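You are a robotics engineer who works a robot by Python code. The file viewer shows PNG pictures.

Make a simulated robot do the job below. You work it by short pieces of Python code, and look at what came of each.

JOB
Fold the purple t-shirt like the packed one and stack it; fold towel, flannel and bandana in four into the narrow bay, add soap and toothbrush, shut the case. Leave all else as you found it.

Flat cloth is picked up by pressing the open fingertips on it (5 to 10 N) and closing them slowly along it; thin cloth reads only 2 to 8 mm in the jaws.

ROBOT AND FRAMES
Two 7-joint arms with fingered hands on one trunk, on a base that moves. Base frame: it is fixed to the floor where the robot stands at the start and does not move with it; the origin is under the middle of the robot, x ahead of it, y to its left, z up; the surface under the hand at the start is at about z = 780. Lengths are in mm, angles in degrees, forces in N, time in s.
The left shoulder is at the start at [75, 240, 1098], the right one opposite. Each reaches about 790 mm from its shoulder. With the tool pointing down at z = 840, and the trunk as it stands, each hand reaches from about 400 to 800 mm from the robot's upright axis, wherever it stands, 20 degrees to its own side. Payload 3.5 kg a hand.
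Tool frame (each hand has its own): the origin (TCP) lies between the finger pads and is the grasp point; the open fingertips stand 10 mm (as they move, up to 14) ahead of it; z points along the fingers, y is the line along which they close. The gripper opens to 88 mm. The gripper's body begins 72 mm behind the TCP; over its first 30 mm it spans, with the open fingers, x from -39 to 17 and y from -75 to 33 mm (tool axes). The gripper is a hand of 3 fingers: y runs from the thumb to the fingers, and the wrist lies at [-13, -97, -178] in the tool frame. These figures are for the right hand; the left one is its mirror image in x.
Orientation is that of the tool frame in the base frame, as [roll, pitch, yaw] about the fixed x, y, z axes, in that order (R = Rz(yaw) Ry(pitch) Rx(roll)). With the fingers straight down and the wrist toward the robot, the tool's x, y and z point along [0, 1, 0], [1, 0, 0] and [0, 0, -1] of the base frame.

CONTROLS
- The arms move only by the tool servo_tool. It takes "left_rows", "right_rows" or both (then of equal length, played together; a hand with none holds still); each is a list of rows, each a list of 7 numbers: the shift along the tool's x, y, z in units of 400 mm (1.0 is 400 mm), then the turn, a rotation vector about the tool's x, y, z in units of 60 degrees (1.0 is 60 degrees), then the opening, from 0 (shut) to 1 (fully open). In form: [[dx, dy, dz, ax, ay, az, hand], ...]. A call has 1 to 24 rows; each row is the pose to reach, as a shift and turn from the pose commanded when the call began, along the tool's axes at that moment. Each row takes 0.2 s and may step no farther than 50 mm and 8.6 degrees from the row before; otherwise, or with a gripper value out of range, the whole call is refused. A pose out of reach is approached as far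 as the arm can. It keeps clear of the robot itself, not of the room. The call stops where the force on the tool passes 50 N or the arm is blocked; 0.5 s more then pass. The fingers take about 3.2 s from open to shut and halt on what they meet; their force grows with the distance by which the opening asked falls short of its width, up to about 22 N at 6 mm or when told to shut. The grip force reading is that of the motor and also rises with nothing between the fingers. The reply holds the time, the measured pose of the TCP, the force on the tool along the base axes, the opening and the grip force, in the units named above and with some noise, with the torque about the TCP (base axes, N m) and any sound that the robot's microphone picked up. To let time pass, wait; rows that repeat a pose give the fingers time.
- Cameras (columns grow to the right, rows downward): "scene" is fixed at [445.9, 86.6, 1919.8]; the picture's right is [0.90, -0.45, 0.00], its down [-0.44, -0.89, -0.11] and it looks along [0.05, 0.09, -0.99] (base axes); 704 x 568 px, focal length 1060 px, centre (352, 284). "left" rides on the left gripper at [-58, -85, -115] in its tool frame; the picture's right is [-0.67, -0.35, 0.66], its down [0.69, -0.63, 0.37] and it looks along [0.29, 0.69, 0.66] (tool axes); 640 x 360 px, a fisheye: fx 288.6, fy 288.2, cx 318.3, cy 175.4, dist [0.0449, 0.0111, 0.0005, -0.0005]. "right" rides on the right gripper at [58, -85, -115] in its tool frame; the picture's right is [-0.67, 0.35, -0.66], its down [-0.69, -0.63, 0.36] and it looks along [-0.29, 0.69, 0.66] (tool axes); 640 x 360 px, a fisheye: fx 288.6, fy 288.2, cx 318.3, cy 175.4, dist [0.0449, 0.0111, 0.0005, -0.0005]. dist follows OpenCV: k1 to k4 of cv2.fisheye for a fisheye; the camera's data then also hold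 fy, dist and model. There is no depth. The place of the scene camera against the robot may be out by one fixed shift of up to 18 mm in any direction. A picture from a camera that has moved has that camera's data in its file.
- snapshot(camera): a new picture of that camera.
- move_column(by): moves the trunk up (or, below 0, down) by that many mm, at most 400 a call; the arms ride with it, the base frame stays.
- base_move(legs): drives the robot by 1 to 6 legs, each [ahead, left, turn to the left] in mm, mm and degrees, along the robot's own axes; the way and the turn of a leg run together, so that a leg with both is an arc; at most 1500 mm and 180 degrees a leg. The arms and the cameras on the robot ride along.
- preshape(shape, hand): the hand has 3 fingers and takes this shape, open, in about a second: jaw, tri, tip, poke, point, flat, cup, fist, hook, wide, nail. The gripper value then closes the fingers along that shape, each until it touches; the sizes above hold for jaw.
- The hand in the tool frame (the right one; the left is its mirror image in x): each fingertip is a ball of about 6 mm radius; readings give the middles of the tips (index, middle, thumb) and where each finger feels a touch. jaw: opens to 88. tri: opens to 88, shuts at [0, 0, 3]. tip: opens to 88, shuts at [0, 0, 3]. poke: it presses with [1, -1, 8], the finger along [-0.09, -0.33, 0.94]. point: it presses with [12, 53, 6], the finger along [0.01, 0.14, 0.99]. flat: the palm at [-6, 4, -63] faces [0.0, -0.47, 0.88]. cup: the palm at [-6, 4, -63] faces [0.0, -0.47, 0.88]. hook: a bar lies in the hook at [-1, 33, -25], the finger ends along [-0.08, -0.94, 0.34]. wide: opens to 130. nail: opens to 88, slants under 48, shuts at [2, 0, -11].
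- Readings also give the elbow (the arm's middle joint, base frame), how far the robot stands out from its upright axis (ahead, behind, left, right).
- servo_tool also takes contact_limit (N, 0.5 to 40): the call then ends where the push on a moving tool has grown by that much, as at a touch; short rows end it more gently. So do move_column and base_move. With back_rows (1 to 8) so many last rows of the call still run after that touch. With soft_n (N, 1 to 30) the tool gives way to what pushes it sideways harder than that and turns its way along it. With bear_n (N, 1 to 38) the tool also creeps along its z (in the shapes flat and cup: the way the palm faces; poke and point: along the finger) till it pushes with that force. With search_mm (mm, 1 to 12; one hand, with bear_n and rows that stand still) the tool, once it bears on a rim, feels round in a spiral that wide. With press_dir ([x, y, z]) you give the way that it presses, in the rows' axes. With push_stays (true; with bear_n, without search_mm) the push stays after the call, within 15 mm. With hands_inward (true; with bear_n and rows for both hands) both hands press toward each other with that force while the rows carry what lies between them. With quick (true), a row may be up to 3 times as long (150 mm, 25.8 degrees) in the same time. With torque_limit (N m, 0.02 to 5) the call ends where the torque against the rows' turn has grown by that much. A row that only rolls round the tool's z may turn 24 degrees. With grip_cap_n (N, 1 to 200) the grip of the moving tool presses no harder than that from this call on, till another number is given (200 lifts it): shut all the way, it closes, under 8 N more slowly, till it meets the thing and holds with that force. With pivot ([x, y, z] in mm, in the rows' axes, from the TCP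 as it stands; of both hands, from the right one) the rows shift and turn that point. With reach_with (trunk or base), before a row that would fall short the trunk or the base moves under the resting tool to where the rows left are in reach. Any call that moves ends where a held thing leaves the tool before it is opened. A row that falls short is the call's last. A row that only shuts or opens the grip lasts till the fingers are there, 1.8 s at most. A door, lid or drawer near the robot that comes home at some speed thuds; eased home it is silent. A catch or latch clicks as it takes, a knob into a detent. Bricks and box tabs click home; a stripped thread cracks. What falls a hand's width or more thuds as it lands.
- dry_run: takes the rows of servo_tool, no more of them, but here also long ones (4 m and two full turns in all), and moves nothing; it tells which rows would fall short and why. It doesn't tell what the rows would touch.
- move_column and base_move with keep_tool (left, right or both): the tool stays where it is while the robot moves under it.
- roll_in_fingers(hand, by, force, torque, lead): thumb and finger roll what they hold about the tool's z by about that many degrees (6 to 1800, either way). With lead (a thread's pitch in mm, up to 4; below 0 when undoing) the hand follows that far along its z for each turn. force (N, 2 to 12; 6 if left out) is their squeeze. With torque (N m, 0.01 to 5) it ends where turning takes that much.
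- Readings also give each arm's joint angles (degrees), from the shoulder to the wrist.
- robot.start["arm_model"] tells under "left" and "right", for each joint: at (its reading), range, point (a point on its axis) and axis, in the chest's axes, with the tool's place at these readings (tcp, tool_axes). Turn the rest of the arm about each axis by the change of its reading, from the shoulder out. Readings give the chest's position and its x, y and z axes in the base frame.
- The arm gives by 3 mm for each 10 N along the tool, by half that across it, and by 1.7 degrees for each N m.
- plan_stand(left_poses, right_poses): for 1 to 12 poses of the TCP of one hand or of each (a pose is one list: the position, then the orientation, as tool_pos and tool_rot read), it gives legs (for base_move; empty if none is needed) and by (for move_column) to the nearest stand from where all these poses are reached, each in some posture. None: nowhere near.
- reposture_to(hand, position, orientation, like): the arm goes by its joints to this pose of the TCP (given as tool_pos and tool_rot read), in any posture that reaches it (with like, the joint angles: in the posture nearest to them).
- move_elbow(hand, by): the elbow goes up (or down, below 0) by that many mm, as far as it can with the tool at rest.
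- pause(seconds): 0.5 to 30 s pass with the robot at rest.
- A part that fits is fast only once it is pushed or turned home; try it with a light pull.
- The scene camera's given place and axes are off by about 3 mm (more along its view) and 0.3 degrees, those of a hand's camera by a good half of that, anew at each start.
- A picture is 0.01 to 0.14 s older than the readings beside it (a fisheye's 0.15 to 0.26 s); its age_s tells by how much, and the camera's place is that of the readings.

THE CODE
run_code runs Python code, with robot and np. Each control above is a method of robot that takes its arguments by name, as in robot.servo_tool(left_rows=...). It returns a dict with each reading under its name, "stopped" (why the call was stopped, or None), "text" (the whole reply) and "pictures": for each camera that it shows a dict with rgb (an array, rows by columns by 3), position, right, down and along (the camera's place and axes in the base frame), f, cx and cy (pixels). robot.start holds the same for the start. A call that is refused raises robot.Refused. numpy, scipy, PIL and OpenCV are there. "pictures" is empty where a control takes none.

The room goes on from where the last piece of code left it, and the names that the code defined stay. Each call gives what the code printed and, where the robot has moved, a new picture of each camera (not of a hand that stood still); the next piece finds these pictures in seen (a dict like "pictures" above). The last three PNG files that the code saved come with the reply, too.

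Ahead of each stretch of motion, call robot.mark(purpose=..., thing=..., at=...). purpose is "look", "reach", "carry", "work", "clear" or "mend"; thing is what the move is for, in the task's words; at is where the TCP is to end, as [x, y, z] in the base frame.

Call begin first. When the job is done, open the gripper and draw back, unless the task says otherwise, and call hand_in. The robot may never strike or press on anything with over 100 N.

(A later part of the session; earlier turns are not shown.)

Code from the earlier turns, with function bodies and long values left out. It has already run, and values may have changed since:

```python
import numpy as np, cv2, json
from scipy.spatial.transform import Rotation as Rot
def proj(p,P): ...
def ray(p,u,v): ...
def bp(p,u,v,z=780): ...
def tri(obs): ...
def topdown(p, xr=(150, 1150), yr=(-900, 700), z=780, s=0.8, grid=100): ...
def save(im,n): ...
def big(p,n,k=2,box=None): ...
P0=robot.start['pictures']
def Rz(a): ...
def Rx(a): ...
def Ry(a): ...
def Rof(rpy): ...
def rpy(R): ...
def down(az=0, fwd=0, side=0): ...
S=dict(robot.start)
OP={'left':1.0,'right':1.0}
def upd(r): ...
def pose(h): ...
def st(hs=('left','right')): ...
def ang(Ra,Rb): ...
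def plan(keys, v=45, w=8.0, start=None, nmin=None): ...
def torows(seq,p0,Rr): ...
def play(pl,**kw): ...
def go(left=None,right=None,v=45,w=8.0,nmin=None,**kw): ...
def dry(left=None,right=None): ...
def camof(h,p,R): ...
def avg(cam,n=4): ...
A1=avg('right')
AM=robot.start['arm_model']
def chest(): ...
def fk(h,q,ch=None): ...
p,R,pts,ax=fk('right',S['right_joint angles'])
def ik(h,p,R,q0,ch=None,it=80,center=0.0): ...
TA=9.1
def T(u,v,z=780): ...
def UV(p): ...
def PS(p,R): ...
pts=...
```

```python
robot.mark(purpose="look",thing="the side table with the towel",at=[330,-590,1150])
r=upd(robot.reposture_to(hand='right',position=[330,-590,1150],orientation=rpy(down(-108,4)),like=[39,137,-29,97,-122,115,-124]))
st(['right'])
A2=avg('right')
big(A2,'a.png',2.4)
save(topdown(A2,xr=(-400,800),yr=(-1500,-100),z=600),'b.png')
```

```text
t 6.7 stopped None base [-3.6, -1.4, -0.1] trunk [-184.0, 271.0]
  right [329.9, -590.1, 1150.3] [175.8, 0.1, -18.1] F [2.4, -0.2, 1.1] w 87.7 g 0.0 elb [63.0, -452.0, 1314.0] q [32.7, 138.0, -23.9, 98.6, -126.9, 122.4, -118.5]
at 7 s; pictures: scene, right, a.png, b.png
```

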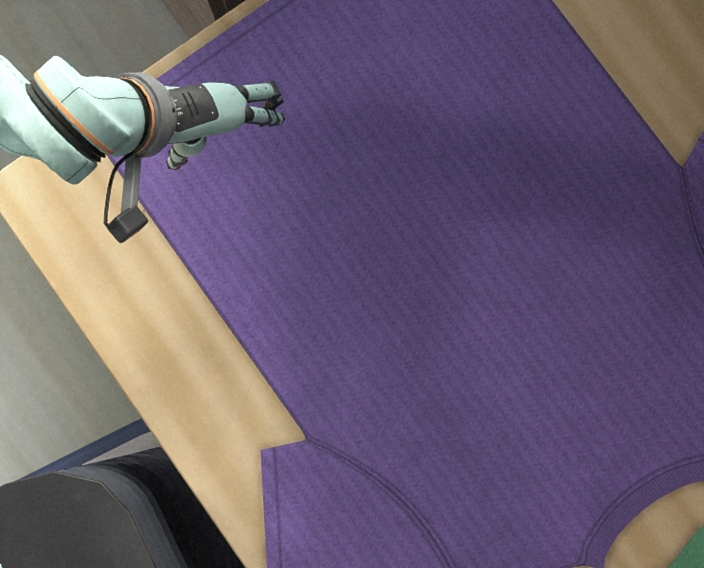

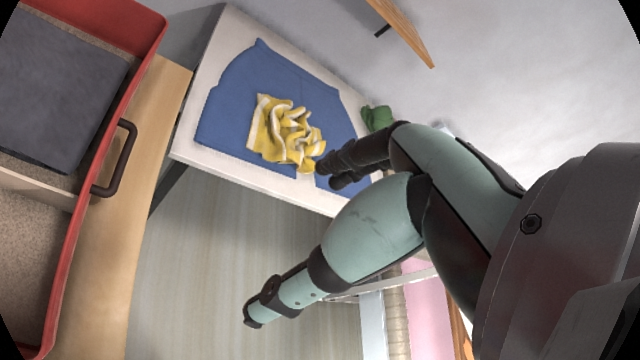

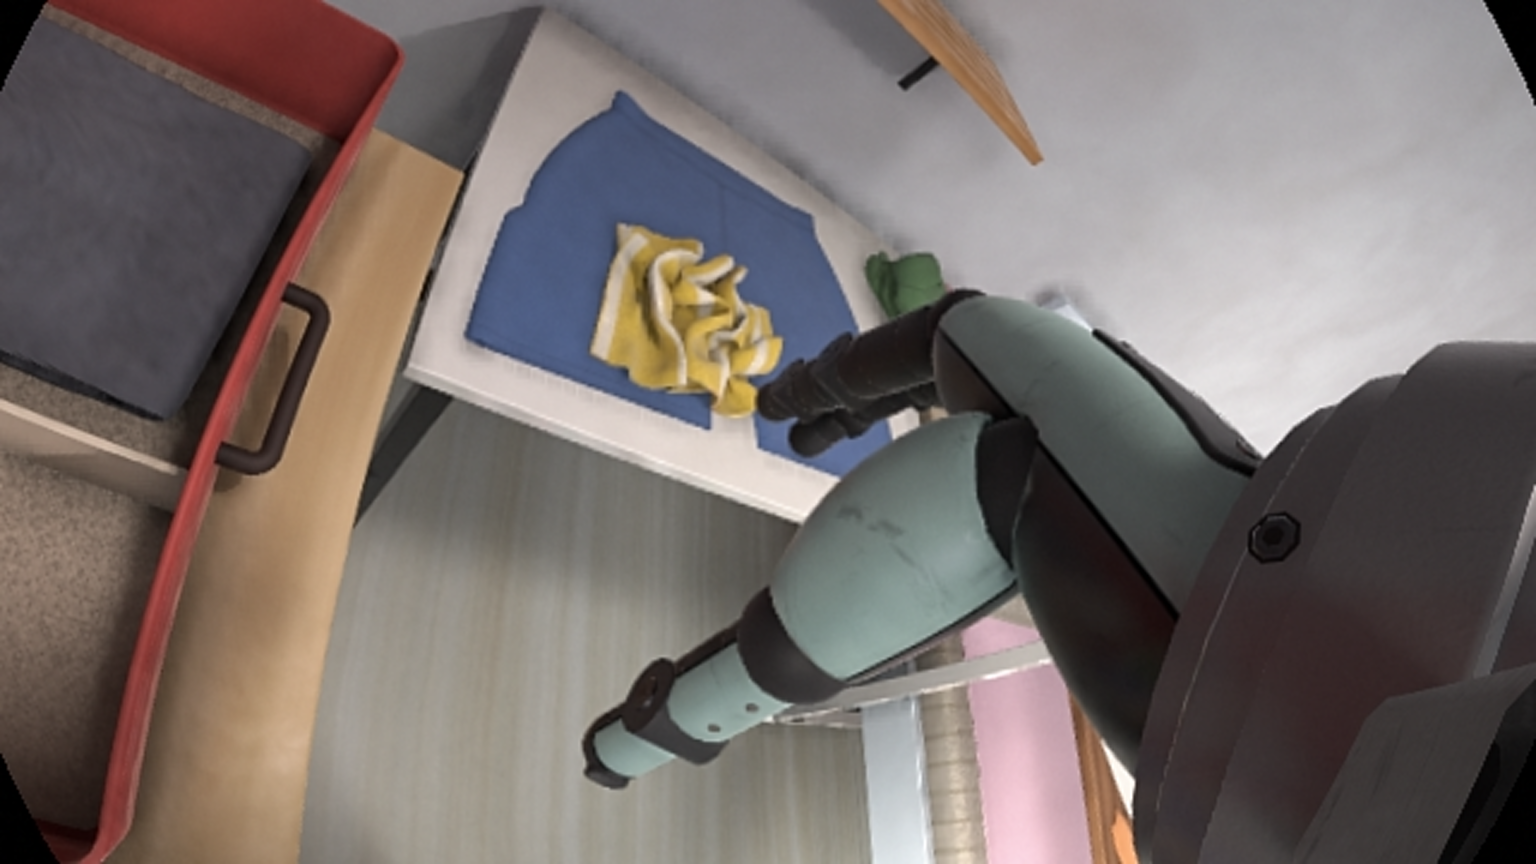

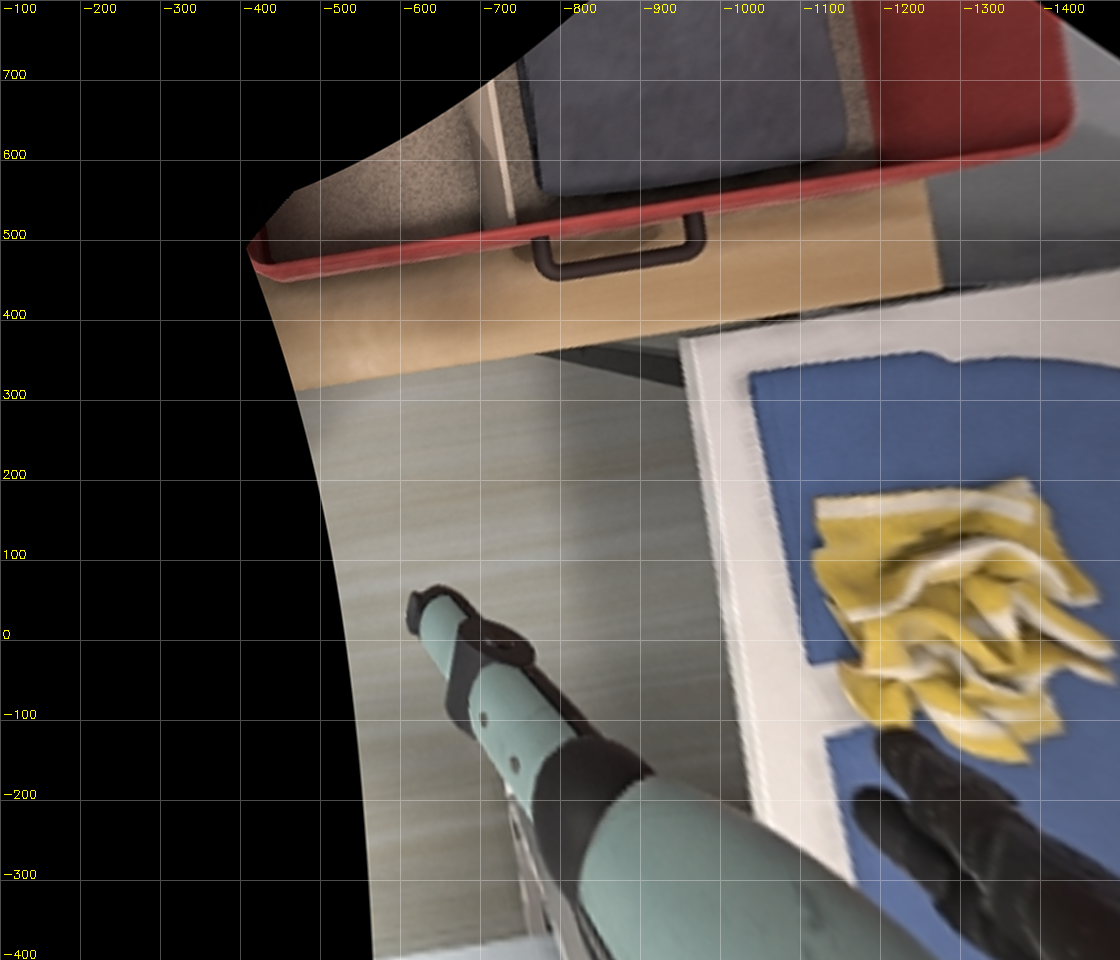

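```python
k=2.4
def t2(n,a,b):
    X,res=tri([(A1,(a[0]+.5)/k-.5,(a[1]+.5)/k-.5),(A2,(b[0]+.5)/k-.5,(b[1]+.5)/k-.5)]); print(n,X,'uv',UV(X),res)
t2('towel c1',(795,846),(592,352)); t2('towel c2',(870,775),(620,225)); t2('shorts c',(725,772),(466,335)); t2('shorts c2',(930,679),(620,91))
t2('sidetable corner',(668,765),(405,372))
t2('packed shirt corner',(537,668),(168,420)); t2('packed shirt corner2',(716,595),(312,150))
t2('case rim FL',(335,812),(105,850))
t2('divider front',(541,712),(188,472))
for n,uv in dict(BL=(178,240),BR=(668,266),FL=(325,815),L2=(200,500),R2=(795,530)).items():
    print(n,[UV(bp(A1,uv[0]/k,uv[1]/k,z)) for z in(880,895)])
for n,uv in dict(floorBL=(188,332),floorBR=(610,327),floorFR=(732,598),divB=(360,330),divF=(497,720)).items(): print(n,UV(bp(A1,uv[0]/k,uv[1]/k,786)))
for n,uv in dict(sBL=(420,375),sBR=(612,362),sFL=(537,668),sFR=(716,595),c1=(460,348),c2=(561,345)).items(): print(n,UV(bp(A1,uv[0]/k,uv[1]/k,805)))
save(topdown(A2,xr=(-600,600),yr=(-1600,-400),z=780),'a.png'); big(A2,'b.png',7,(330,80,470,200))
```

```text
towel c1 [ 225.4 -992.3  741.7] uv [   65.6 -1015.5   741.7] [0.1 0.1]
towel c2 [  197.1 -1388.2   593.9] uv [  -24.9 -1401.9   593.9] [0.8 0.8]
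shorts c [ 348.9 -931.5  737.3] uv [ 197.2 -975.   737.3] [0.2 0.2]
shorts c2 [  333.6 -1366.6   793.4] uv [  113.3 -1402.2   793.4] [1.5 1.5]
sidetable corner [ 379.4 -892.7  690.9] uv [ 233.4 -941.5  690.9] [1.6 1.6]
packed shirt corner [ 517.5 -705.8  783.5] uv [ 399.4 -778.8  783.5] [0.8 0.8]
packed shirt corner2 [ 553.7 -970.   790.5] uv [  393.3 -1045.4   790.5] [4.2 4.2]
case rim FL [ 440.6 -468.2  882.3] uv [ 361.  -532.   882.3] [0.3 0.3]
divider front [ 475.7 -656.8  852.1] uv [ 365.8 -723.8  852.1] [2.8 2.8]
BL [array([ 797.5, -526.5,  880. ]), array([ 784.6, -523.3,  895. ])]
BR [array([  809.8, -1126.7,   880. ]), array([  796.7, -1104.7,   895. ])]
FL [array([ 361.2, -526.1,  880. ]), array([ 362.2, -522.9,  895. ])]
L2 [array([ 577.9, -513.2,  880. ]), array([ 572.1, -510.4,  895. ])]
R2 [array([  420.1, -1120.5,   880. ]), array([  419.1, -1098.6,   895. ])]
floorBL [ 772.6 -546.7  786. ]
floorBR [  771.7 -1075.2   786. ]
floorFR [  379.  -1068.9   786. ]
divB [ 769.4 -719.4  786. ]
divF [ 369.5 -716.6  786. ]
sBL [ 702.3 -760.8  805. ]
sBR [  706.1 -1029.9   805. ]
sFL [ 397.6 -765.3  805. ]
sFR [  390.8 -1024.4   805. ]
c1 [ 732.2 -818.2  805. ]
c2 [ 732.7 -958.8  805. ]
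at 7 s; pictures: a.png, b.png
```

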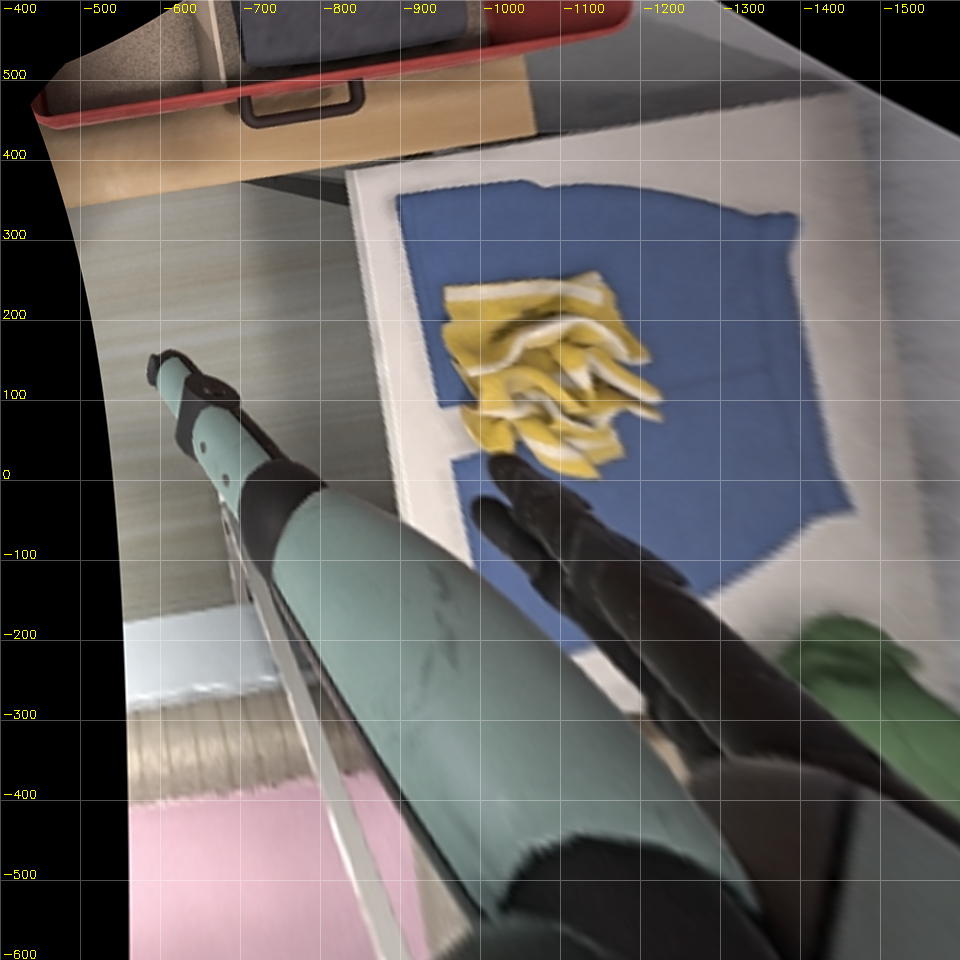

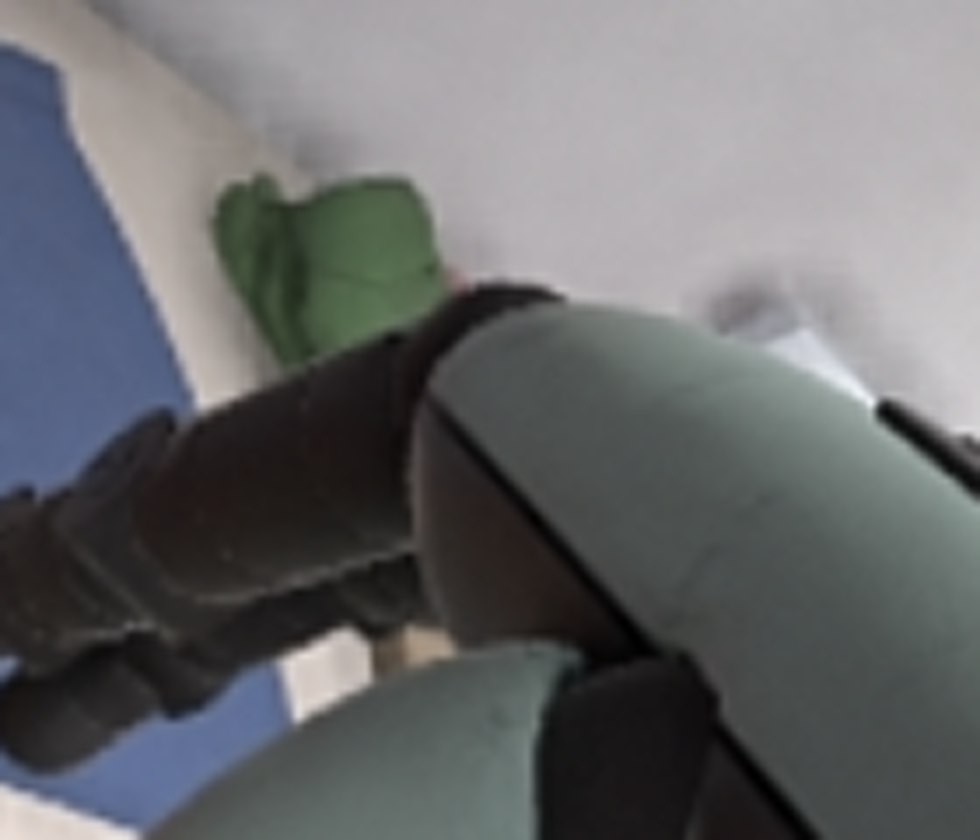

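```python
for x in(920,950,1000,1050,1150):
    r=robot.plan_stand(left_poses=[PS([x,280,850],down(0,15))],right_poses=[PS([x,-280,850],down(0,15))])
    print(x,r['text'].replace('\n',' '))
for n,uv in dict(rackfoot=(770,718),rack2=(860,720),bedfloor=(865,800),rackup=(1050,655)).items(): print(n,UV(bp(A2,uv[0]/k,uv[1]/k,0)),UV(bp(A2,uv[0]/k,uv[1]/k,500)))
print('leg',UV(bp(A2,355/k,525/k,0)),UV(bp(A2,440/k,395/k,0)))
sc=avg('scene',3)
for n,uv in dict(armpitN=(305,440),sleeveN=(261,450),armpitF=(683,166),sideN=(141,202),sideF=(552,0),hem1=(268,0),hem2=(160,79),collarN=(604,567),edge1=(0,211),edge2=(245,566),tcorner=(0,168)).items(): print(n,UV(bp(sc,*uv,781)))
R_=P0['right']
for n,uv in dict(armpitF=(224,41),slF1=(227,26),slF2=(293,51),shoulderF=(308,128),collarF=(314,204),armpitN=(3,305),shN=(222,359),tbrush=(320,131)).items(): print(n,UV(bp(R_,*uv,781)))
```

```text
920 legs: [[150.0, 0.0, 0.0]] by: -100.0
950 legs: [[150.0, 0.0, 0.0]] by: -100.0
1000 legs: None by: None
1050 legs: None by: None
1150 legs: None by: None
rackfoot [-878.5 -805.6    0. ] [-399.8 -715.4  500. ]
rack2 [-1224.3  -816.6     0. ] [-608.2 -722.   500. ]
bedfloor [-1218.9  -592.6     0. ] [-605.1 -587.   500. ]
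rackup [-2591.1 -1127.8     0. ] [-1432.3  -909.6   500. ]
leg [  140.2 -1036.2     0. ] [   35.9 -1363.      0. ]
armpitN [386.5   6.6 781. ]
sleeveN [342.4  25.2 781. ]
armpitF [894.2   8.1 781. ]
sideN [389.6 320.  781. ]
sideF [890.1 242.1 781. ]
hem1 [633.2 425.9 781. ]
hem2 [484.4 421.4 781. ]
collarN [ 565.7 -284.   781. ]
edge1 [259.2 401.2 781. ]
edge2 [259.5 -63.7 781. ]
tcorner [285.6 440.9 781. ]
armpitF [886.4   4.9 781. ]
slF1 [929.4  24.6 781. ]
slF2 [1023.5 -110.8  781. ]
shoulderF [ 850.8 -220.1  781. ]
collarF [ 712.2 -283.5  781. ]
armpitN [386.8   4.1 781. ]
shN [ 441.8 -227.6  781. ]
tbrush [ 868.1 -246.3  781. ]
at 7 s; pictures: scene
```

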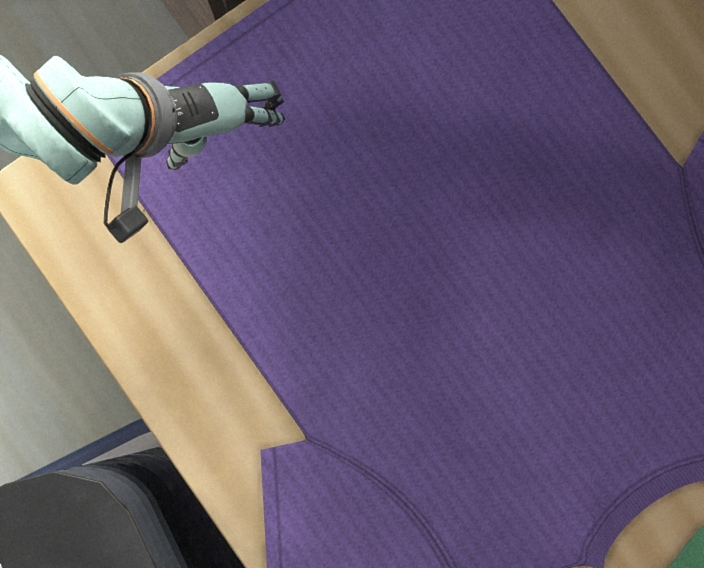

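```python
CH0=(np.array([34.5,0,1104.5]),np.array(S['chest axes']).T)
QL=[20.6,98.3,2.5,129.6,98.6,-80.4,73.2]; QR=[20.6,98.3,-2.5,129.6,-98.6,80.4,-73.2]
for h,q0,lst in[('right',QR,[([x,-260,790],down(0)) for x in(330,360,390,700,730,760,790)]),('left',QL,[([x,255,790],down(-90)) for x in(400,450,620,660,700)]+[([x,255,790],down(-60)) for x in(400,450,660,700)])]:
    for p,R in lst:
        q,e,pts=ik(h,p,R,q0,CH0,center=.3); print(h,p,q.round(),round(e,1),pts[3].round())
```

```text
right [330, -260, 790] [   2.   84.  -22.  141. -161.   65. -132.] 48.2 [  68. -531. 1009.]
right [360, -260, 790] [  17.   85.  -32.  141. -161.   72. -130.] 36.0 [ 145. -536. 1081.]
right [390, -260, 790] [  48.   91.  -63.  141. -161.   66. -117.] 35.1 [ 168. -531. 1089.]
right [700, -260, 790] [  75.   49.  -70.   63. -136.   53. -153.] 0.1 [ 347. -383. 1038.]
right [730, -260, 790] [  77.   41.  -68.   48. -129.   51. -163.] 0.1 [ 364. -347. 1034.]
right [760, -260, 790] [  88.   34. -100.   30.  -91.   38. -169.] 5.9 [ 385. -295. 1058.]
right [790, -260, 790] [  87.   30.  -99.   23.  -90.   35. -169.] 26.1 [ 386. -276. 1049.]
left [400, 255, 790] [ 23.  63. -19. 112. 119. -87. -33.] 0.0 [163. 494. 960.]
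left [450, 255, 790] [ 33.  59. -23. 101. 121. -91. -35.] 0.0 [204. 475. 957.]
left [620, 255, 790] [  66.   37.  -27.   40.  120. -105.  -55.] 0.0 [347. 349. 992.]
left [660, 255, 790] [  81.   27.  -10.    5.   99. -103.  -73.] 15.4 [ 375.  300. 1026.]
left [700, 255, 790] [ 83.  27. -18.   5. 104. -99. -74.] 45.4 [ 378.  297. 1032.]
left [400, 255, 790] [ 14.  67. -16. 123.  96. -67.  -6.] 0.0 [127. 509. 972.]
left [450, 255, 790] [ 24.  64. -21. 113.  99. -70.  -8.] 0.0 [167. 495. 964.]
left [660, 255, 790] [ 63.  38. -26.  47. 104. -82. -34.] 0.0 [336. 360. 981.]
left [700, 255, 790] [ 75.  28.  -7.  19.  87. -84. -50.] 7.1 [ 384.  285. 1048.]
at 7 s; pictures: none, as the robot has not moved
```

```python
for h,q0,lst in[('right',QR,[([x,-270,790],down(a)) for a in(15,30) for x in(400,430,700,725)]),('left',QL,[([x,250,790],down(-65)) for x in(480,670)])]:
    for p,R in lst:
        q,e,pts=ik(h,p,R,q0,CH0,center=.3); print(h,p,q.round(),round(e,1),pts[3].round())
kr=[([420,-440,1100],down(-50),.7),([445,-270,1040],down(0),.45)]
kl=[([465,300,980],down(-30),.7),([480,255,960],down(-62),.4)]
pl=plan({'left':kl,'right':kr})
r=robot.dry_run(**{h+'_rows':torows(pl[h],*pose(h)) for h in pl}); print(len(pl['left']),r['text'])
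```

```text
right [400, -270, 790] [  17.   78.  -30.  135. -161.   65. -147.] 4.1 [ 133. -529. 1023.]
right [430, -270, 790] [  37.   83.  -51.  131. -161.   58. -135.] 0.1 [ 177. -525. 1060.]
right [700, -270, 790] [  90.   51. -105.   60.  -91.   28. -169.] 3.7 [ 361. -376. 1099.]
right [725, -270, 790] [  88.   48.  -98.   53.  -97.   31. -169.] 17.1 [ 371. -356. 1099.]
right [400, -270, 790] [  28.   88.  -45.  133. -148.   45. -151.] 0.0 [ 150. -534. 1073.]
right [430, -270, 790] [  35.   85.  -49.  127. -144.   46. -156.] 0.0 [ 170. -528. 1067.]
right [700, -270, 790] [  93.   55. -110.   66.  -94.   19. -169.] 41.5 [ 361. -376. 1133.]
right [725, -270, 790] [  92.   52. -108.   60.  -95.   20. -169.] 53.3 [ 367. -365. 1124.]
left [480, 250, 790] [ 31.  60. -24. 104. 104. -75. -15.] 0.0 [198. 479. 958.]
left [670, 250, 790] [ 68.  34. -26.  35. 106. -86. -44.] 0.0 [355. 334. 997.]
15 every row is in reach
left fingertips at the last pose, as now bent (base frame): [[497.0, 209.0, 959.0], [510.0, 215.0, 958.0], [455.0, 299.0, 960.0]]
right fingertips at the last pose, as now bent (base frame): [[494.0, -264.0, 1039.0], [495.0, -278.0, 1038.0], [395.0, -269.0, 1040.0]]
at 7 s; pictures: scene
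```

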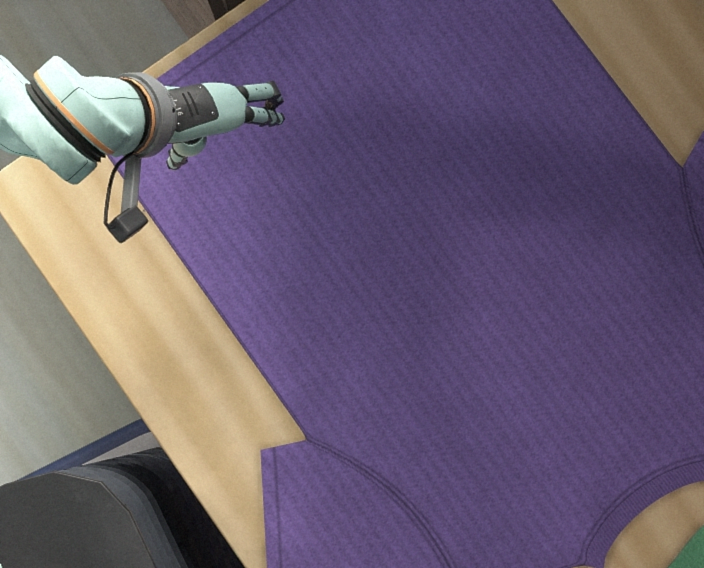

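```python
rng=np.random.default_rng(0)
def margin(h,q):
    rg=np.array(AM[h]['range']); return float(np.min(np.minimum(q-rg[:,0],rg[:,1]-q)))
def multi(h,p,R,ch=None,n=30):
    rg=np.array(AM[h]['range']); out=[]
    for i in range(n):
        q0=rng.uniform(rg[:,0],rg[:,1]); q0[:4]=[rng.uniform(0,110),rng.uniform(30,100),rng.uniform(-80,80),90]
        q,e,pts=ik(h,p,R,q0,ch,center=.5)
        if e<1 and not any(np.abs(q-o[0]).max()<45 for o in out): out.append((q,pts[3]))
    return out
for h,y in(('right',-260),('left',260)):
  for a in(-60,0,60):
    for q,el in multi(h,[550,y,790],down(a),CH0,16): print(h,a,q.round(),el.round(),round(margin(h,q)))
```

```text
right -60 [  51.   41.  -41.   98.   75. -142.  156.] [ 291. -387.  936.] 16
right -60 [  39.   -7.   10.   97.    0. -123.   91.] [ 232. -186.  842.] 16
right -60 [ 104.   51. -119.   98. -140.   86.  -66.] [ 366. -359. 1158.] 24
right -60 [  45.   32.  -28.   97.  126.  148. -151.] [ 274. -357.  896.] 16
right -60 [ 116.   42. -138.   98.   94.  -68.  164.] [ 376. -306. 1201.] 8
right 0 [ 39.  55. -33. 107.  58. -84.  72.] [ 232. -455.  948.] 37
right 0 [ 40. -17.  36. 108. 134. 105. 119.] [ 224. -146.  849.] 6
right 0 [ 115.   58. -142.  108.   35.  -35.  131.] [ 341. -384. 1208.] 5
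right 0 [ 113.   60. -139.  108. -161.   37.  -73.] [ 336. -395. 1200.] 3
right 0 [116. -18. 143. 108. -20. -63. -77.] [ 337.  -55. 1115.] 4
right 0 [  53.   66.  -56.  108. -161.   71. -137.] [ 257. -476. 1020.] 3
right 0 [115. -19. 142. 108. 125.  64.  70.] [ 336.  -53. 1111.] 4
right 60 [ 39.  49. -19.  88. 101. -83. -15.] [ 241. -439.  935.] 56
right 60 [  39.   47.  -17.   88. -130.   86.  115.] [ 240. -433.  928.] 34
right 60 [  84.  -14.   98.   89.   16. -134.  -66.] [ 343. -119.  989.] 9
right 60 [ 109.   62. -139.   89. -159.  -24.  -96.] [ 333. -407. 1184.] 5
right 60 [  97.   69. -117.   89.  158.  -26.  -62.] [ 310. -444. 1149.] 6
right 60 [ 69. -14.  75.  89. 106. 145.  21.] [ 319. -141.  933.] 9
right 60 [ 44.   5.  33.  88. 154. 139.  59.] [ 266. -250.  859.] 10
right 60 [ 68.  71. -74.  89. -80.  44. 126.] [ 276. -475. 1072.] 46
right 60 [ 102.   67. -126.   89.  -20.   24.   94.] [ 318. -432. 1163.] 21
left -60 [ 72.  72. -80.  89. -75.  41. 125.] [ 280.  471. 1085.] 47
left -60 [  40.   13.   22.   88.   85. -129.  -13.] [254. 292. 856.] 35
left -60 [ 110.    2.  142.   88.  -36.  -97. -106.] [ 384.  146. 1123.] 5
left -60 [ 109.   62. -139.   88. -160.  -25.  -96.] [ 332.  406. 1184.] 4
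left -60 [ 111.   60. -144.   88.   17.   26.   64.] [ 337.  396. 1191.] 3
left -60 [ 56.  -8.  56.  89. 122. 149.  32.] [295. 178. 891.] 15
left -60 [ 47.  61. -39.  88. 109. -66. -20.] [251. 466. 992.] 55
left -60 [  96.   69. -117.   89.  158.  -26.  -62.] [ 309.  443. 1148.] 6
left -60 [  38.   46.  -15.   88. -131.   87.  114.] [239. 429. 925.] 33
left 0 [ 35.  -8.  25. 107. 140. 108. 129.] [214. 192. 831.] 15
left 0 [  96.   70. -114.  108. -155.   47.  -98.] [ 309.  442. 1150.] 9
left 0 [ 42.  59. -39. 108.  59. -79.  75.] [239. 464. 972.] 36
left 0 [  30.    7.   11.  107.   40. -108.   34.] [204. 266. 824.] 30
left 60 [  40.   21.  -16.   97.   49. -146.  133.] [256. 310. 862.] 18
left 60 [  42.  -17.   21.   97.  -16. -111.   77.] [230. 137. 855.] 6
left 60 [  88.   56.  -97.   99. -157.  103.  -81.] [ 350.  394. 1102.] 7
left 60 [  70.   54.  -70.   99.   84. -121.  162.] [ 326.  410. 1030.] 10
left 60 [  57.   47.  -51.   98.  159.  135. -121.] [304. 401. 970.] 5
at 7 s; pictures: none, as the robot has not moved
```

```python
QN=[35,65,-30,115,65,-80,60]
q,e,pts=ik('right',[430,-270,1060],down(5),QN,center=.3); print(q.round(),e,pts[3])
robot.mark(purpose="reach",thing="the purple t-shirt's near sleeve",at=[430,-270,1060])
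r=upd(robot.reposture_to(hand='right',position=[430,-270,1060],orientation=rpy(down(5)),like=[float(a) for a in q]))
st(['right'])
A3=avg('right')
big(A3,'a.png',2.4)
save(topdown(A3,xr=(200,1200),yr=(-900,300),s=1),'b.png')
```

```text
[ 61.  94. -20. 133. 115. -99.  85.] 0.03032101451528043 [ 180.83610289 -520.40450791 1157.94783488]
t 10.9 stopped None base [-3.6, -1.4, -0.1] trunk [-184.0, 271.0]
  right [429.6, -269.5, 1060.3] [-179.9, 0.0, 95.1] F [1.8, 0.3, 1.1] w 88.1 g 0.0 elb [174.0, -520.0, 1167.0] q [62.1, 95.9, -21.2, 133.5, 115.3, -97.0, 84.4]
at 11 s; pictures: scene, right, a.png, b.png
```

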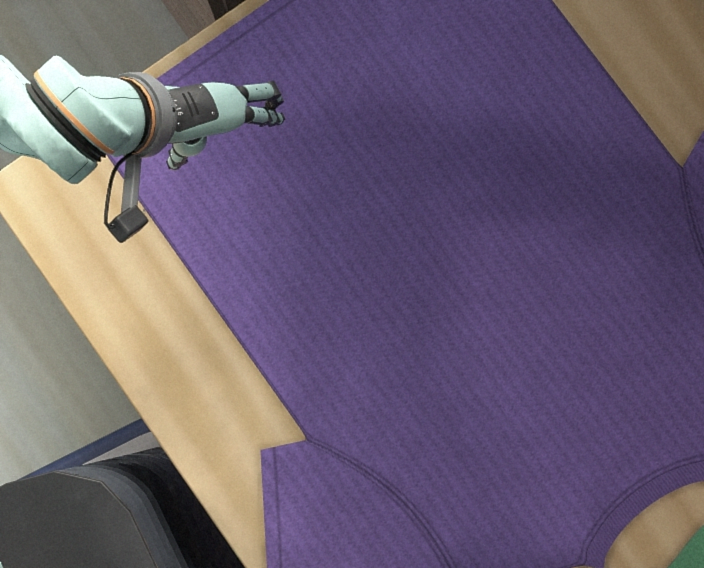

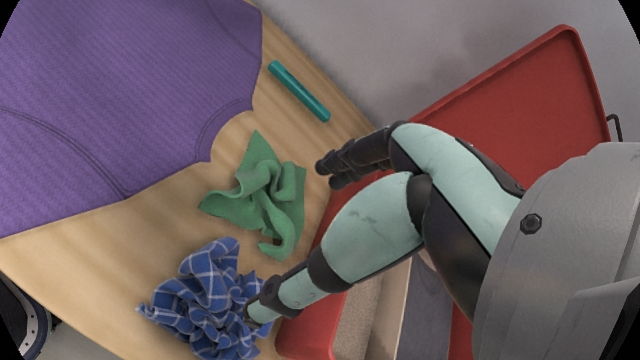

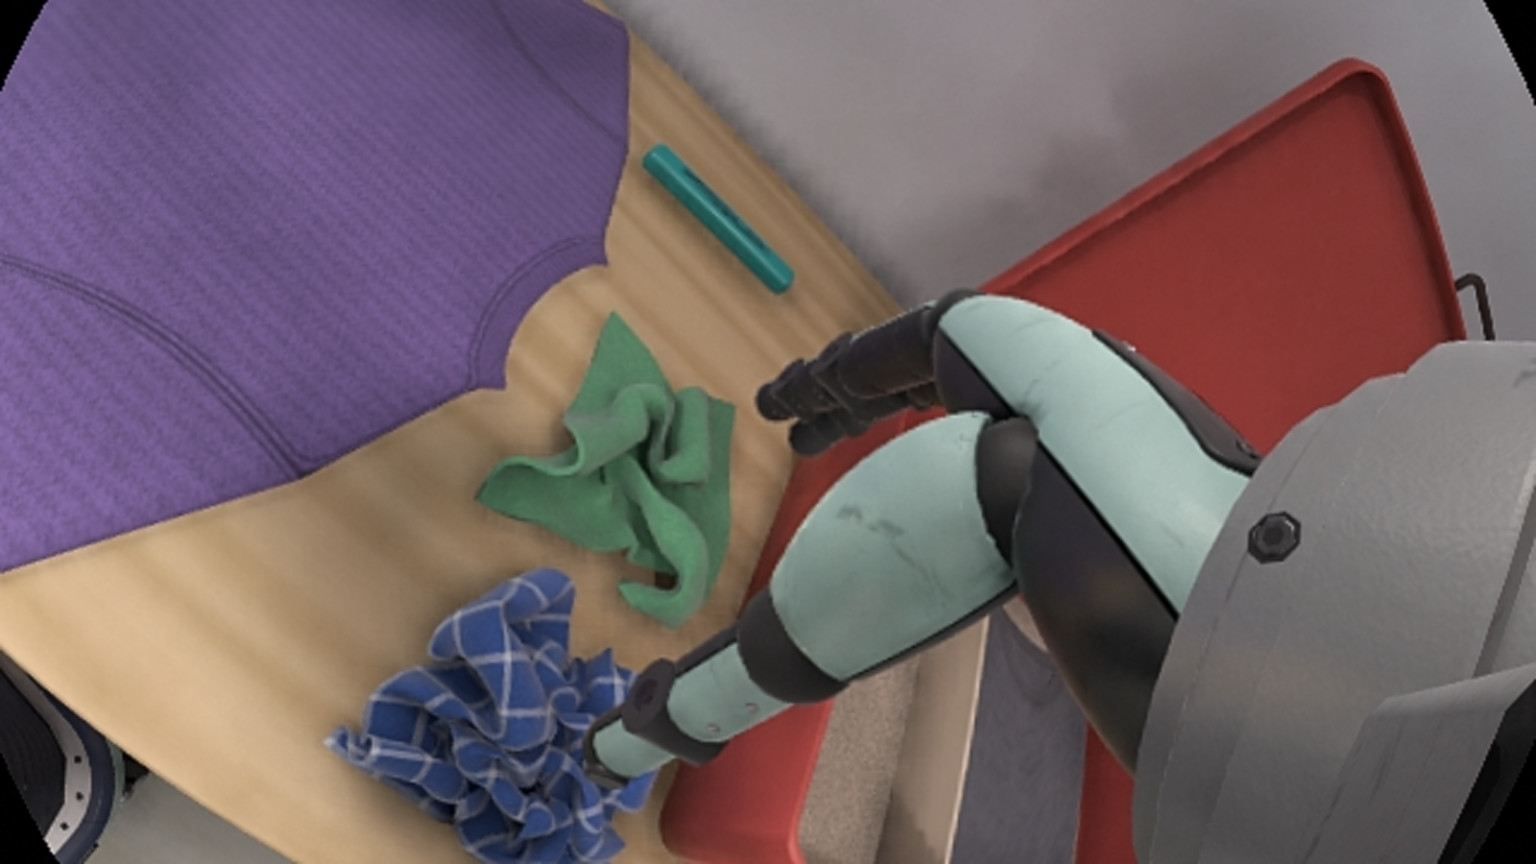

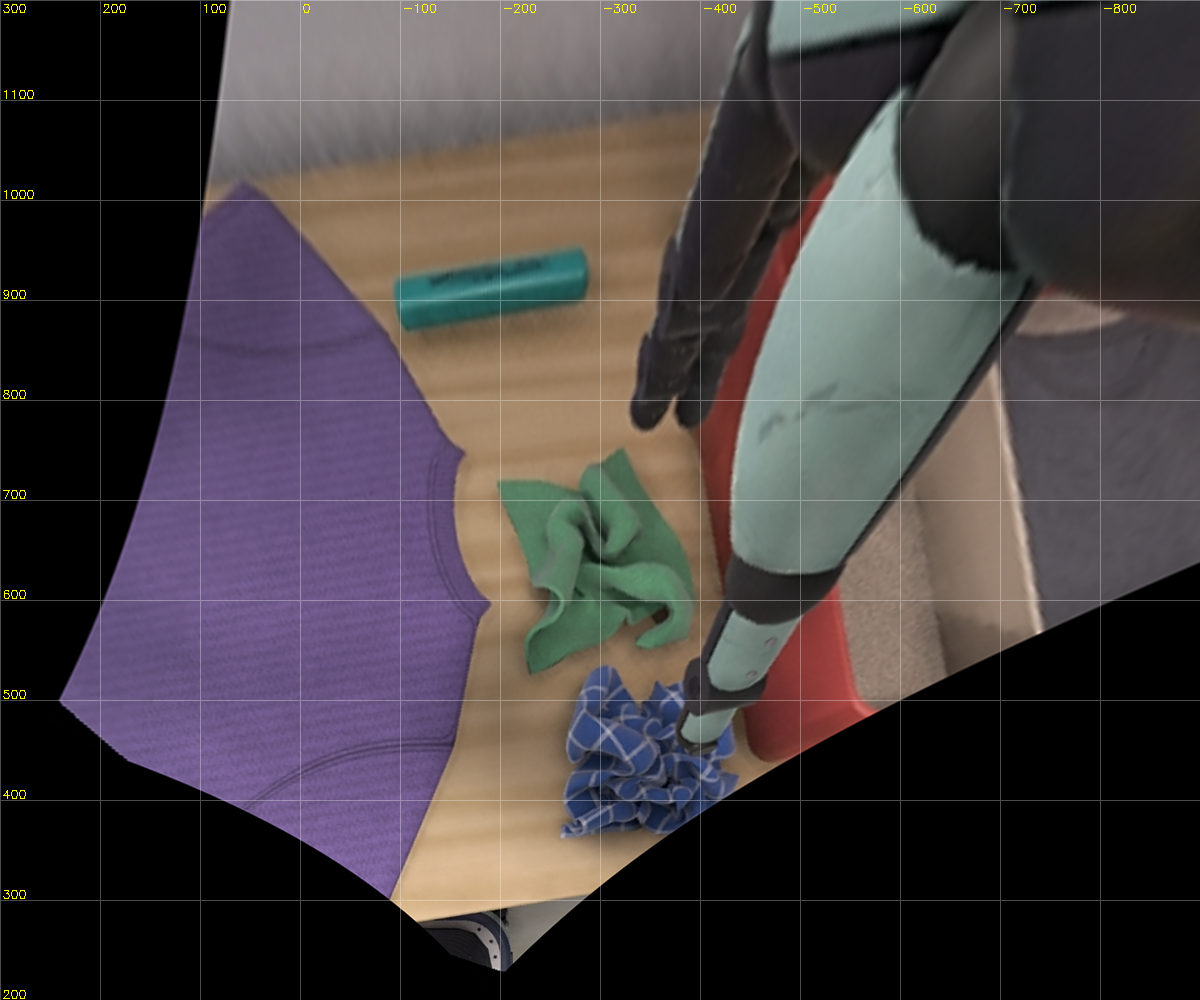

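```python
def leg_to(x,y,hd,frm=None):
    x0,y0,h0=frm if frm else S['robot x, y, heading']
    d=Rz(-h0)[:2,:2]@np.array([x-x0,y-y0]); th=np.radians(hd-h0)
    if abs(th)>1e-4:
        V=np.array([[np.sin(th),-(1-np.cos(th))],[1-np.cos(th),np.sin(th)]])/th; d=np.linalg.solve(V,d)
    return [float(d[0]),float(d[1]),float(hd-h0)]
def drive(*pts,**kw):
    frm=list(S['robot x, y, heading']); legs=[]
    for u,v,h in pts:
        p=T(u,v); legs.append(leg_to(p[0],p[1],h+TA,frm)); frm=[p[0],p[1],h+TA]
    r=upd(robot.base_move(legs=legs,**kw)); b=S['robot x, y, heading']
    print('base uv',UV([b[0],b[1],0])[:2],round(b[2]-TA,1),r['stopped']); return r
def D(az=0,fwd=0,side=0): return down(az+TA,fwd,side)
def mark(p,t,at): robot.mark(purpose=p,thing=t,at=[float(round(a)) for a in at])
def tdown(p,ur=(200,1050),vr=(-500,550),z=781,s=1.0,grid=100):
    W=int((vr[1]-vr[0])*s); H=int((ur[1]-ur[0])*s)
    Vv=vr[1]-(np.arange(W)+.5)/s; Uu=ur[1]-(np.arange(H)+.5)/s
    UU,VV=np.meshgrid(Uu,Vv,indexing='ij'); a=np.radians(TA)
    uv=proj(p,np.stack([UU*np.cos(a)-VV*np.sin(a),UU*np.sin(a)+VV*np.cos(a),np.full_like(UU,z)],-1)).astype(np.float32)
    im=cv2.remap(np.ascontiguousarray(p['rgb']),uv[...,0],uv[...,1],cv2.INTER_CUBIC)
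    if grid:
        ov=im.copy(); us=range(int(np.ceil(ur[0]/grid))*grid,int(ur[1])+1,grid); vs=range(int(np.ceil(vr[0]/grid))*grid,int(vr[1])+1,grid)
        for x in us: r=int((ur[1]-x)*s); cv2.line(ov,(0,r),(W,r),(255,255,255),1)
        for y in vs: c=int((vr[1]-y)*s); cv2.line(ov,(c,0),(c,H),(255,255,255),1)
        im=cv2.addWeighted(ov,.25,im,.75,0)
        for x in us: cv2.putText(im,str(x),(2,int((ur[1]-x)*s)-2),0,.4,(255,255,0),1)
        for y in vs: cv2.putText(im,str(y),(int((vr[1]-y)*s)+2,12),0,.4,(255,255,0),1)
    return im
def stu(hs=('left','right')):
    print('t',S['time'],'stopped',S['stopped'])
    for h in hs:
        p,R=pose(h); y=R[:,1]
        print(' ',h,'uvz',UV(p),'az',round(np.degrees(np.arctan2(y[1],y[0]))-TA,1),'z',R[:,2].round(2),'F',S[h+'_wrist_force'],'w',S[h+'_gripper_width'],'g',S[h+'_gripper_force'],'q',np.round(S[h+'_joint angles']).astype(int),'elb',UV(S[h+'_elbow']).round())
mark('reach','the purple t-shirt (near hem corner and sleeve)',T(331,-128,830))
drive((-70,140,0))
go(left=[(T(412,385,900),D(-45),.6),(T(410,388,830),D(-68),.38)],right=[(T(340,-128,900),D(-10),.6),(T(331,-128,830),D(-10),.41)],v=[45,25])
stu()
Ls=avg('left',3); Rs=avg('right',3)
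save(tdown(Ls,(280,560),(250,530),s=3,grid=50),'a.png'); save(tdown(Rs,(200,520),(-300,50),s=2.5,grid=50),'b.png')
```

```text
base uv [-67.  135.8] 0.4 None
t 15.7 stopped None
  left uvz [409.8 387.3 831.1] az -68.0 z [ 0.  0. -1.] F [-1.8, -2.9, 1.9] w 32.6 g 0.0 q [ 35  62 -21 106 111 -82 -12] elb [134. 620. 974.]
  right uvz [ 332.2 -129.3  829.2] az -9.9 z [ 0. -0. -1.] F [2.3, -0.5, 1.4] w 36.7 g 0.1 q [  12   28   -3  142   60 -131   80] elb [  40. -242.  830.]
at 16 s; pictures: scene, right, left, a.png, b.png
```

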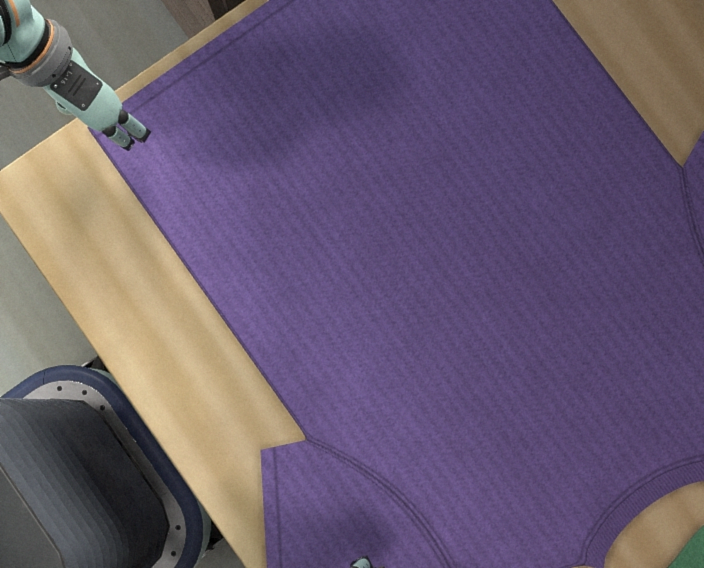

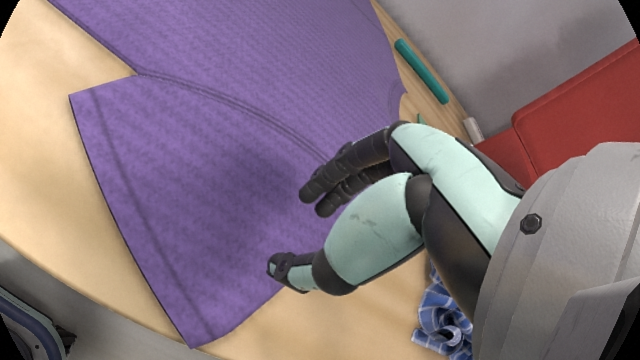

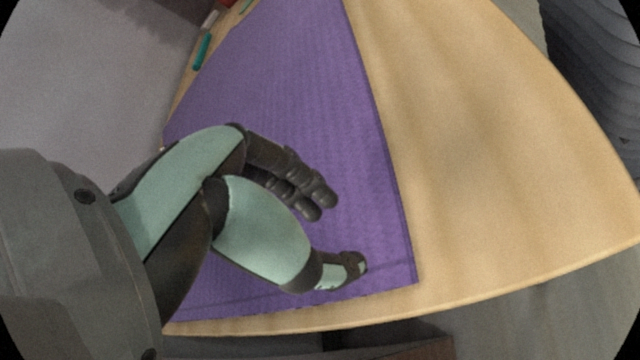

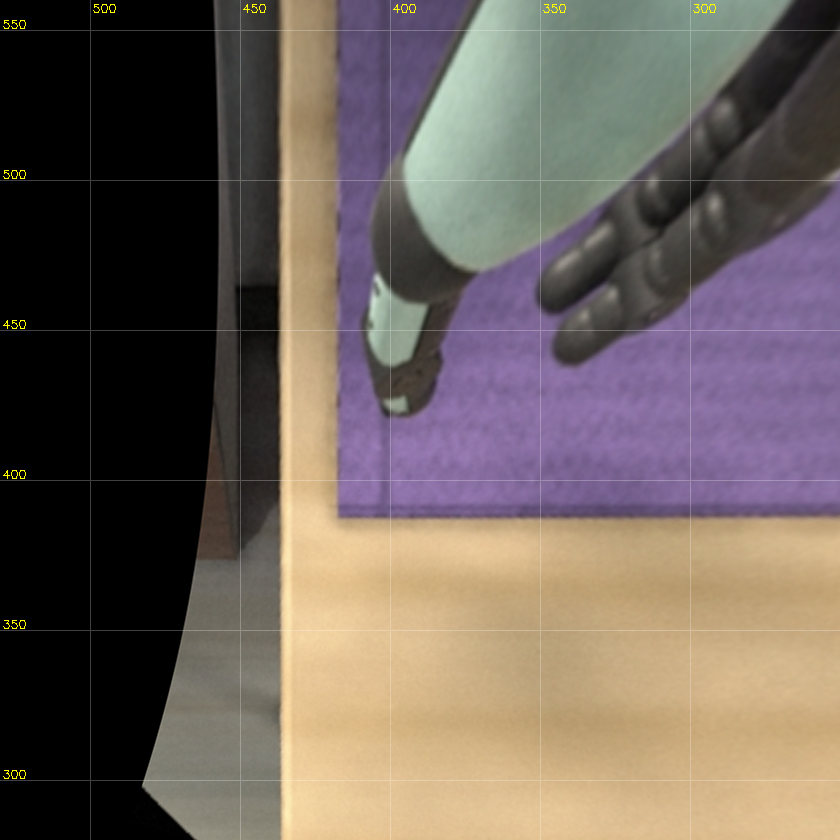

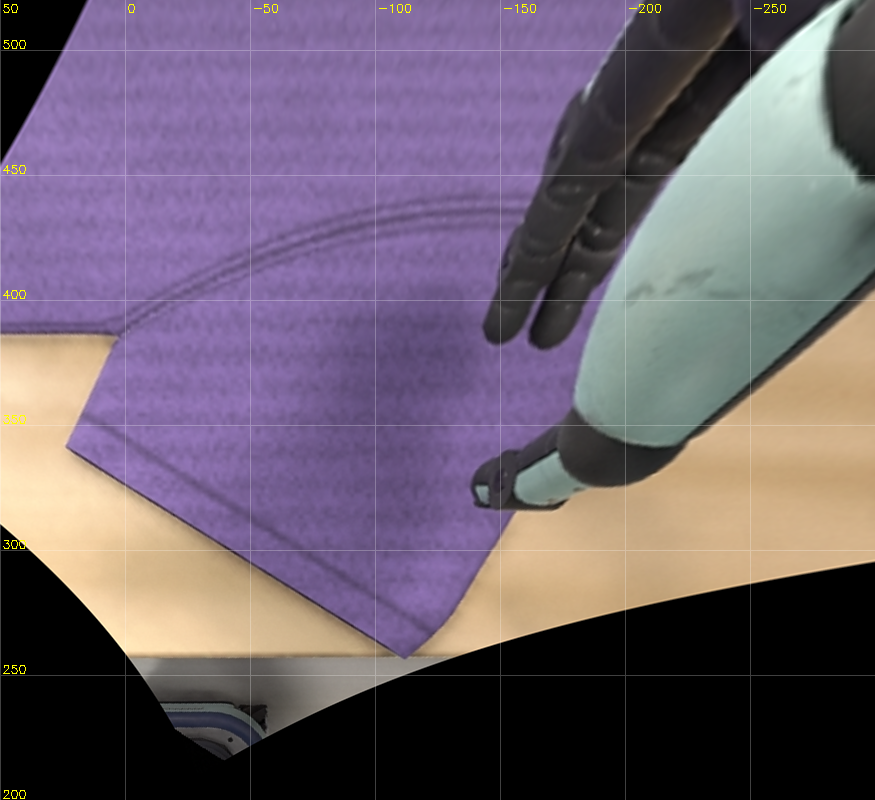

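```python
def hold(hs,n,**kw):
    return play({h:[pose(h)+(OP[h],)]*n for h in hs},**kw)
mark('reach','the purple t-shirt (near hem corner and sleeve)',T(331,-128,791))
go(left=[(T(409,388,797),None,None)],right=[(T(331,-126,797),None,None)],v=18)
stu()
r=hold(['left','right'],3,bear_n=7); print(r['text'])
```

```text
t 16.6 stopped None
  left uvz [408.9 387.9 797.1] az -68.0 z [ 0.  0. -1.] F [-0.8, -2.2, 2.9] w 32.6 g 0.1 q [ 32  59 -22 104 107 -79 -16] elb [126. 613. 956.]
  right uvz [ 330.4 -126.   797.2] az -9.9 z [-0. -0. -1.] F [2.3, 0.6, 0.5] w 36.7 g 0.0 q [   8   29   -7  139   50 -119   75] elb [  17. -248.  830.]
time: 17.7
left_tool_pos: [342.6, 448.3, 794.8]
left_tool_rot: [-179.9, -0.1, 31.1]
left_wrist_force: [-1.1, -0.5, 2.3]
left_mean force: [-0.82, -0.97, 2.36]
left_wrist_torque: [0.25, -0.3, 0.01]
left_gripper_width: 32.6
left_gripper_force: 0.0
left_shape: jaw
left_fingertips: [[-5.6, 22.1, 2.4], [8.6, 23.1, 3.9], [-0.2, -22.8, 2.7]]
left_joint angles: [31.9, 59.0, -21.8, 103.6, 107.1, -79.0, -16.8]
left_elbow: [28.0, 625.0, 955.0]
right_tool_pos: [345.9, -72.2, 791.4]
right_tool_rot: [179.9, 0.0, 89.2]
right_wrist_force: [3.0, -0.5, 2.8]
right_mean force: [2.5, 0.03, 1.34]
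right_wrist_torque: [0.29, 0.33, 0.21]
right_gripper_width: 36.7
right_gripper_force: 0.1
right_shape: jaw
right_fingertips: [[4.6, 23.9, 3.0], [-9.0, 24.9, 3.3], [0.7, -25.1, 1.8]]
right_joint angles: [6.7, 29.4, -7.3, 138.6, 48.6, -116.5, 74.3]
right_elbow: [53.0, -244.0, 831.0]
left joints allow a turn about the tool's z of: [230.0, -160.0]
right joints allow a turn about the tool's z of: [60.0, -310.0]
trunk travel left (down, up): [-184.0, 271.0]
robot x, y, heading: [-87.5, 123.3, 9.5]
stands out: [520.0, 260.0, 560.0, 450.0]
chest position: [-59.5, 127.0, 1104.0]
chest axes: [[0.9679, 0.1584, -0.1954], [-0.1616, 0.9868, -0.0006], [0.1927, 0.0321, 0.9807]]
at 18 s; pictures: scene, right, left
```

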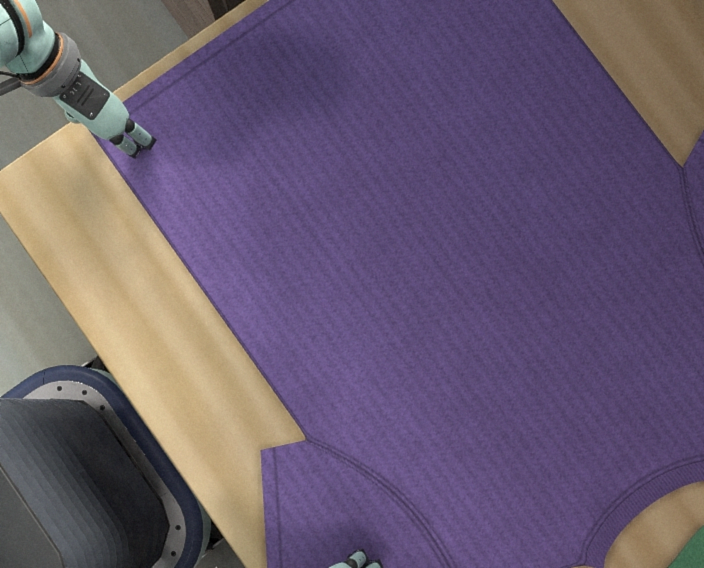

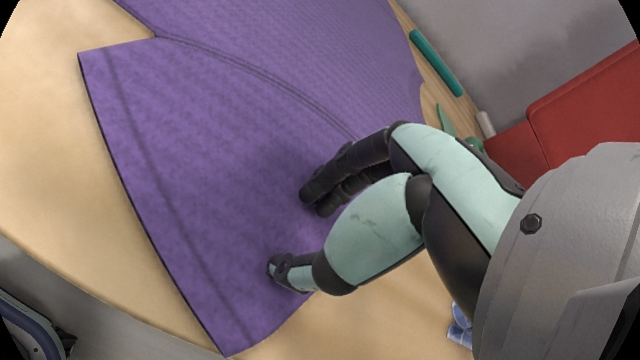

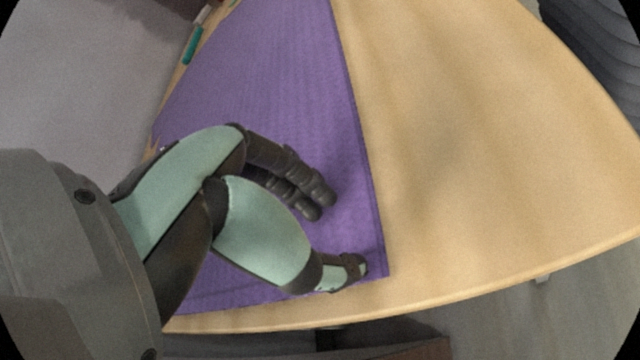

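```python
r=hold(['left','right'],6,bear_n=8); stu(); print(S.get('left_mean force'),S.get('right_mean force'))
```

```text
t 19.4 stopped None
  left uvz [408.9 388.2 791.7] az -68.0 z [ 0.  0. -1.] F [-0.3, -2.2, 9.0] w 32.6 g 0.0 q [ 32  59 -22 103 107 -79 -17] elb [126. 612. 953.]
  right uvz [ 330.4 -126.2  791.3] az -9.9 z [ 0. -0. -1.] F [2.6, -0.8, 7.2] w 35.7 g 0.1 q [   7   30   -7  138   48 -116   74] elb [  14. -249.  831.]
[-0.38, -2.34, 5.89] [2.97, -0.05, 7.18]
at 19 s; pictures: scene, left
```

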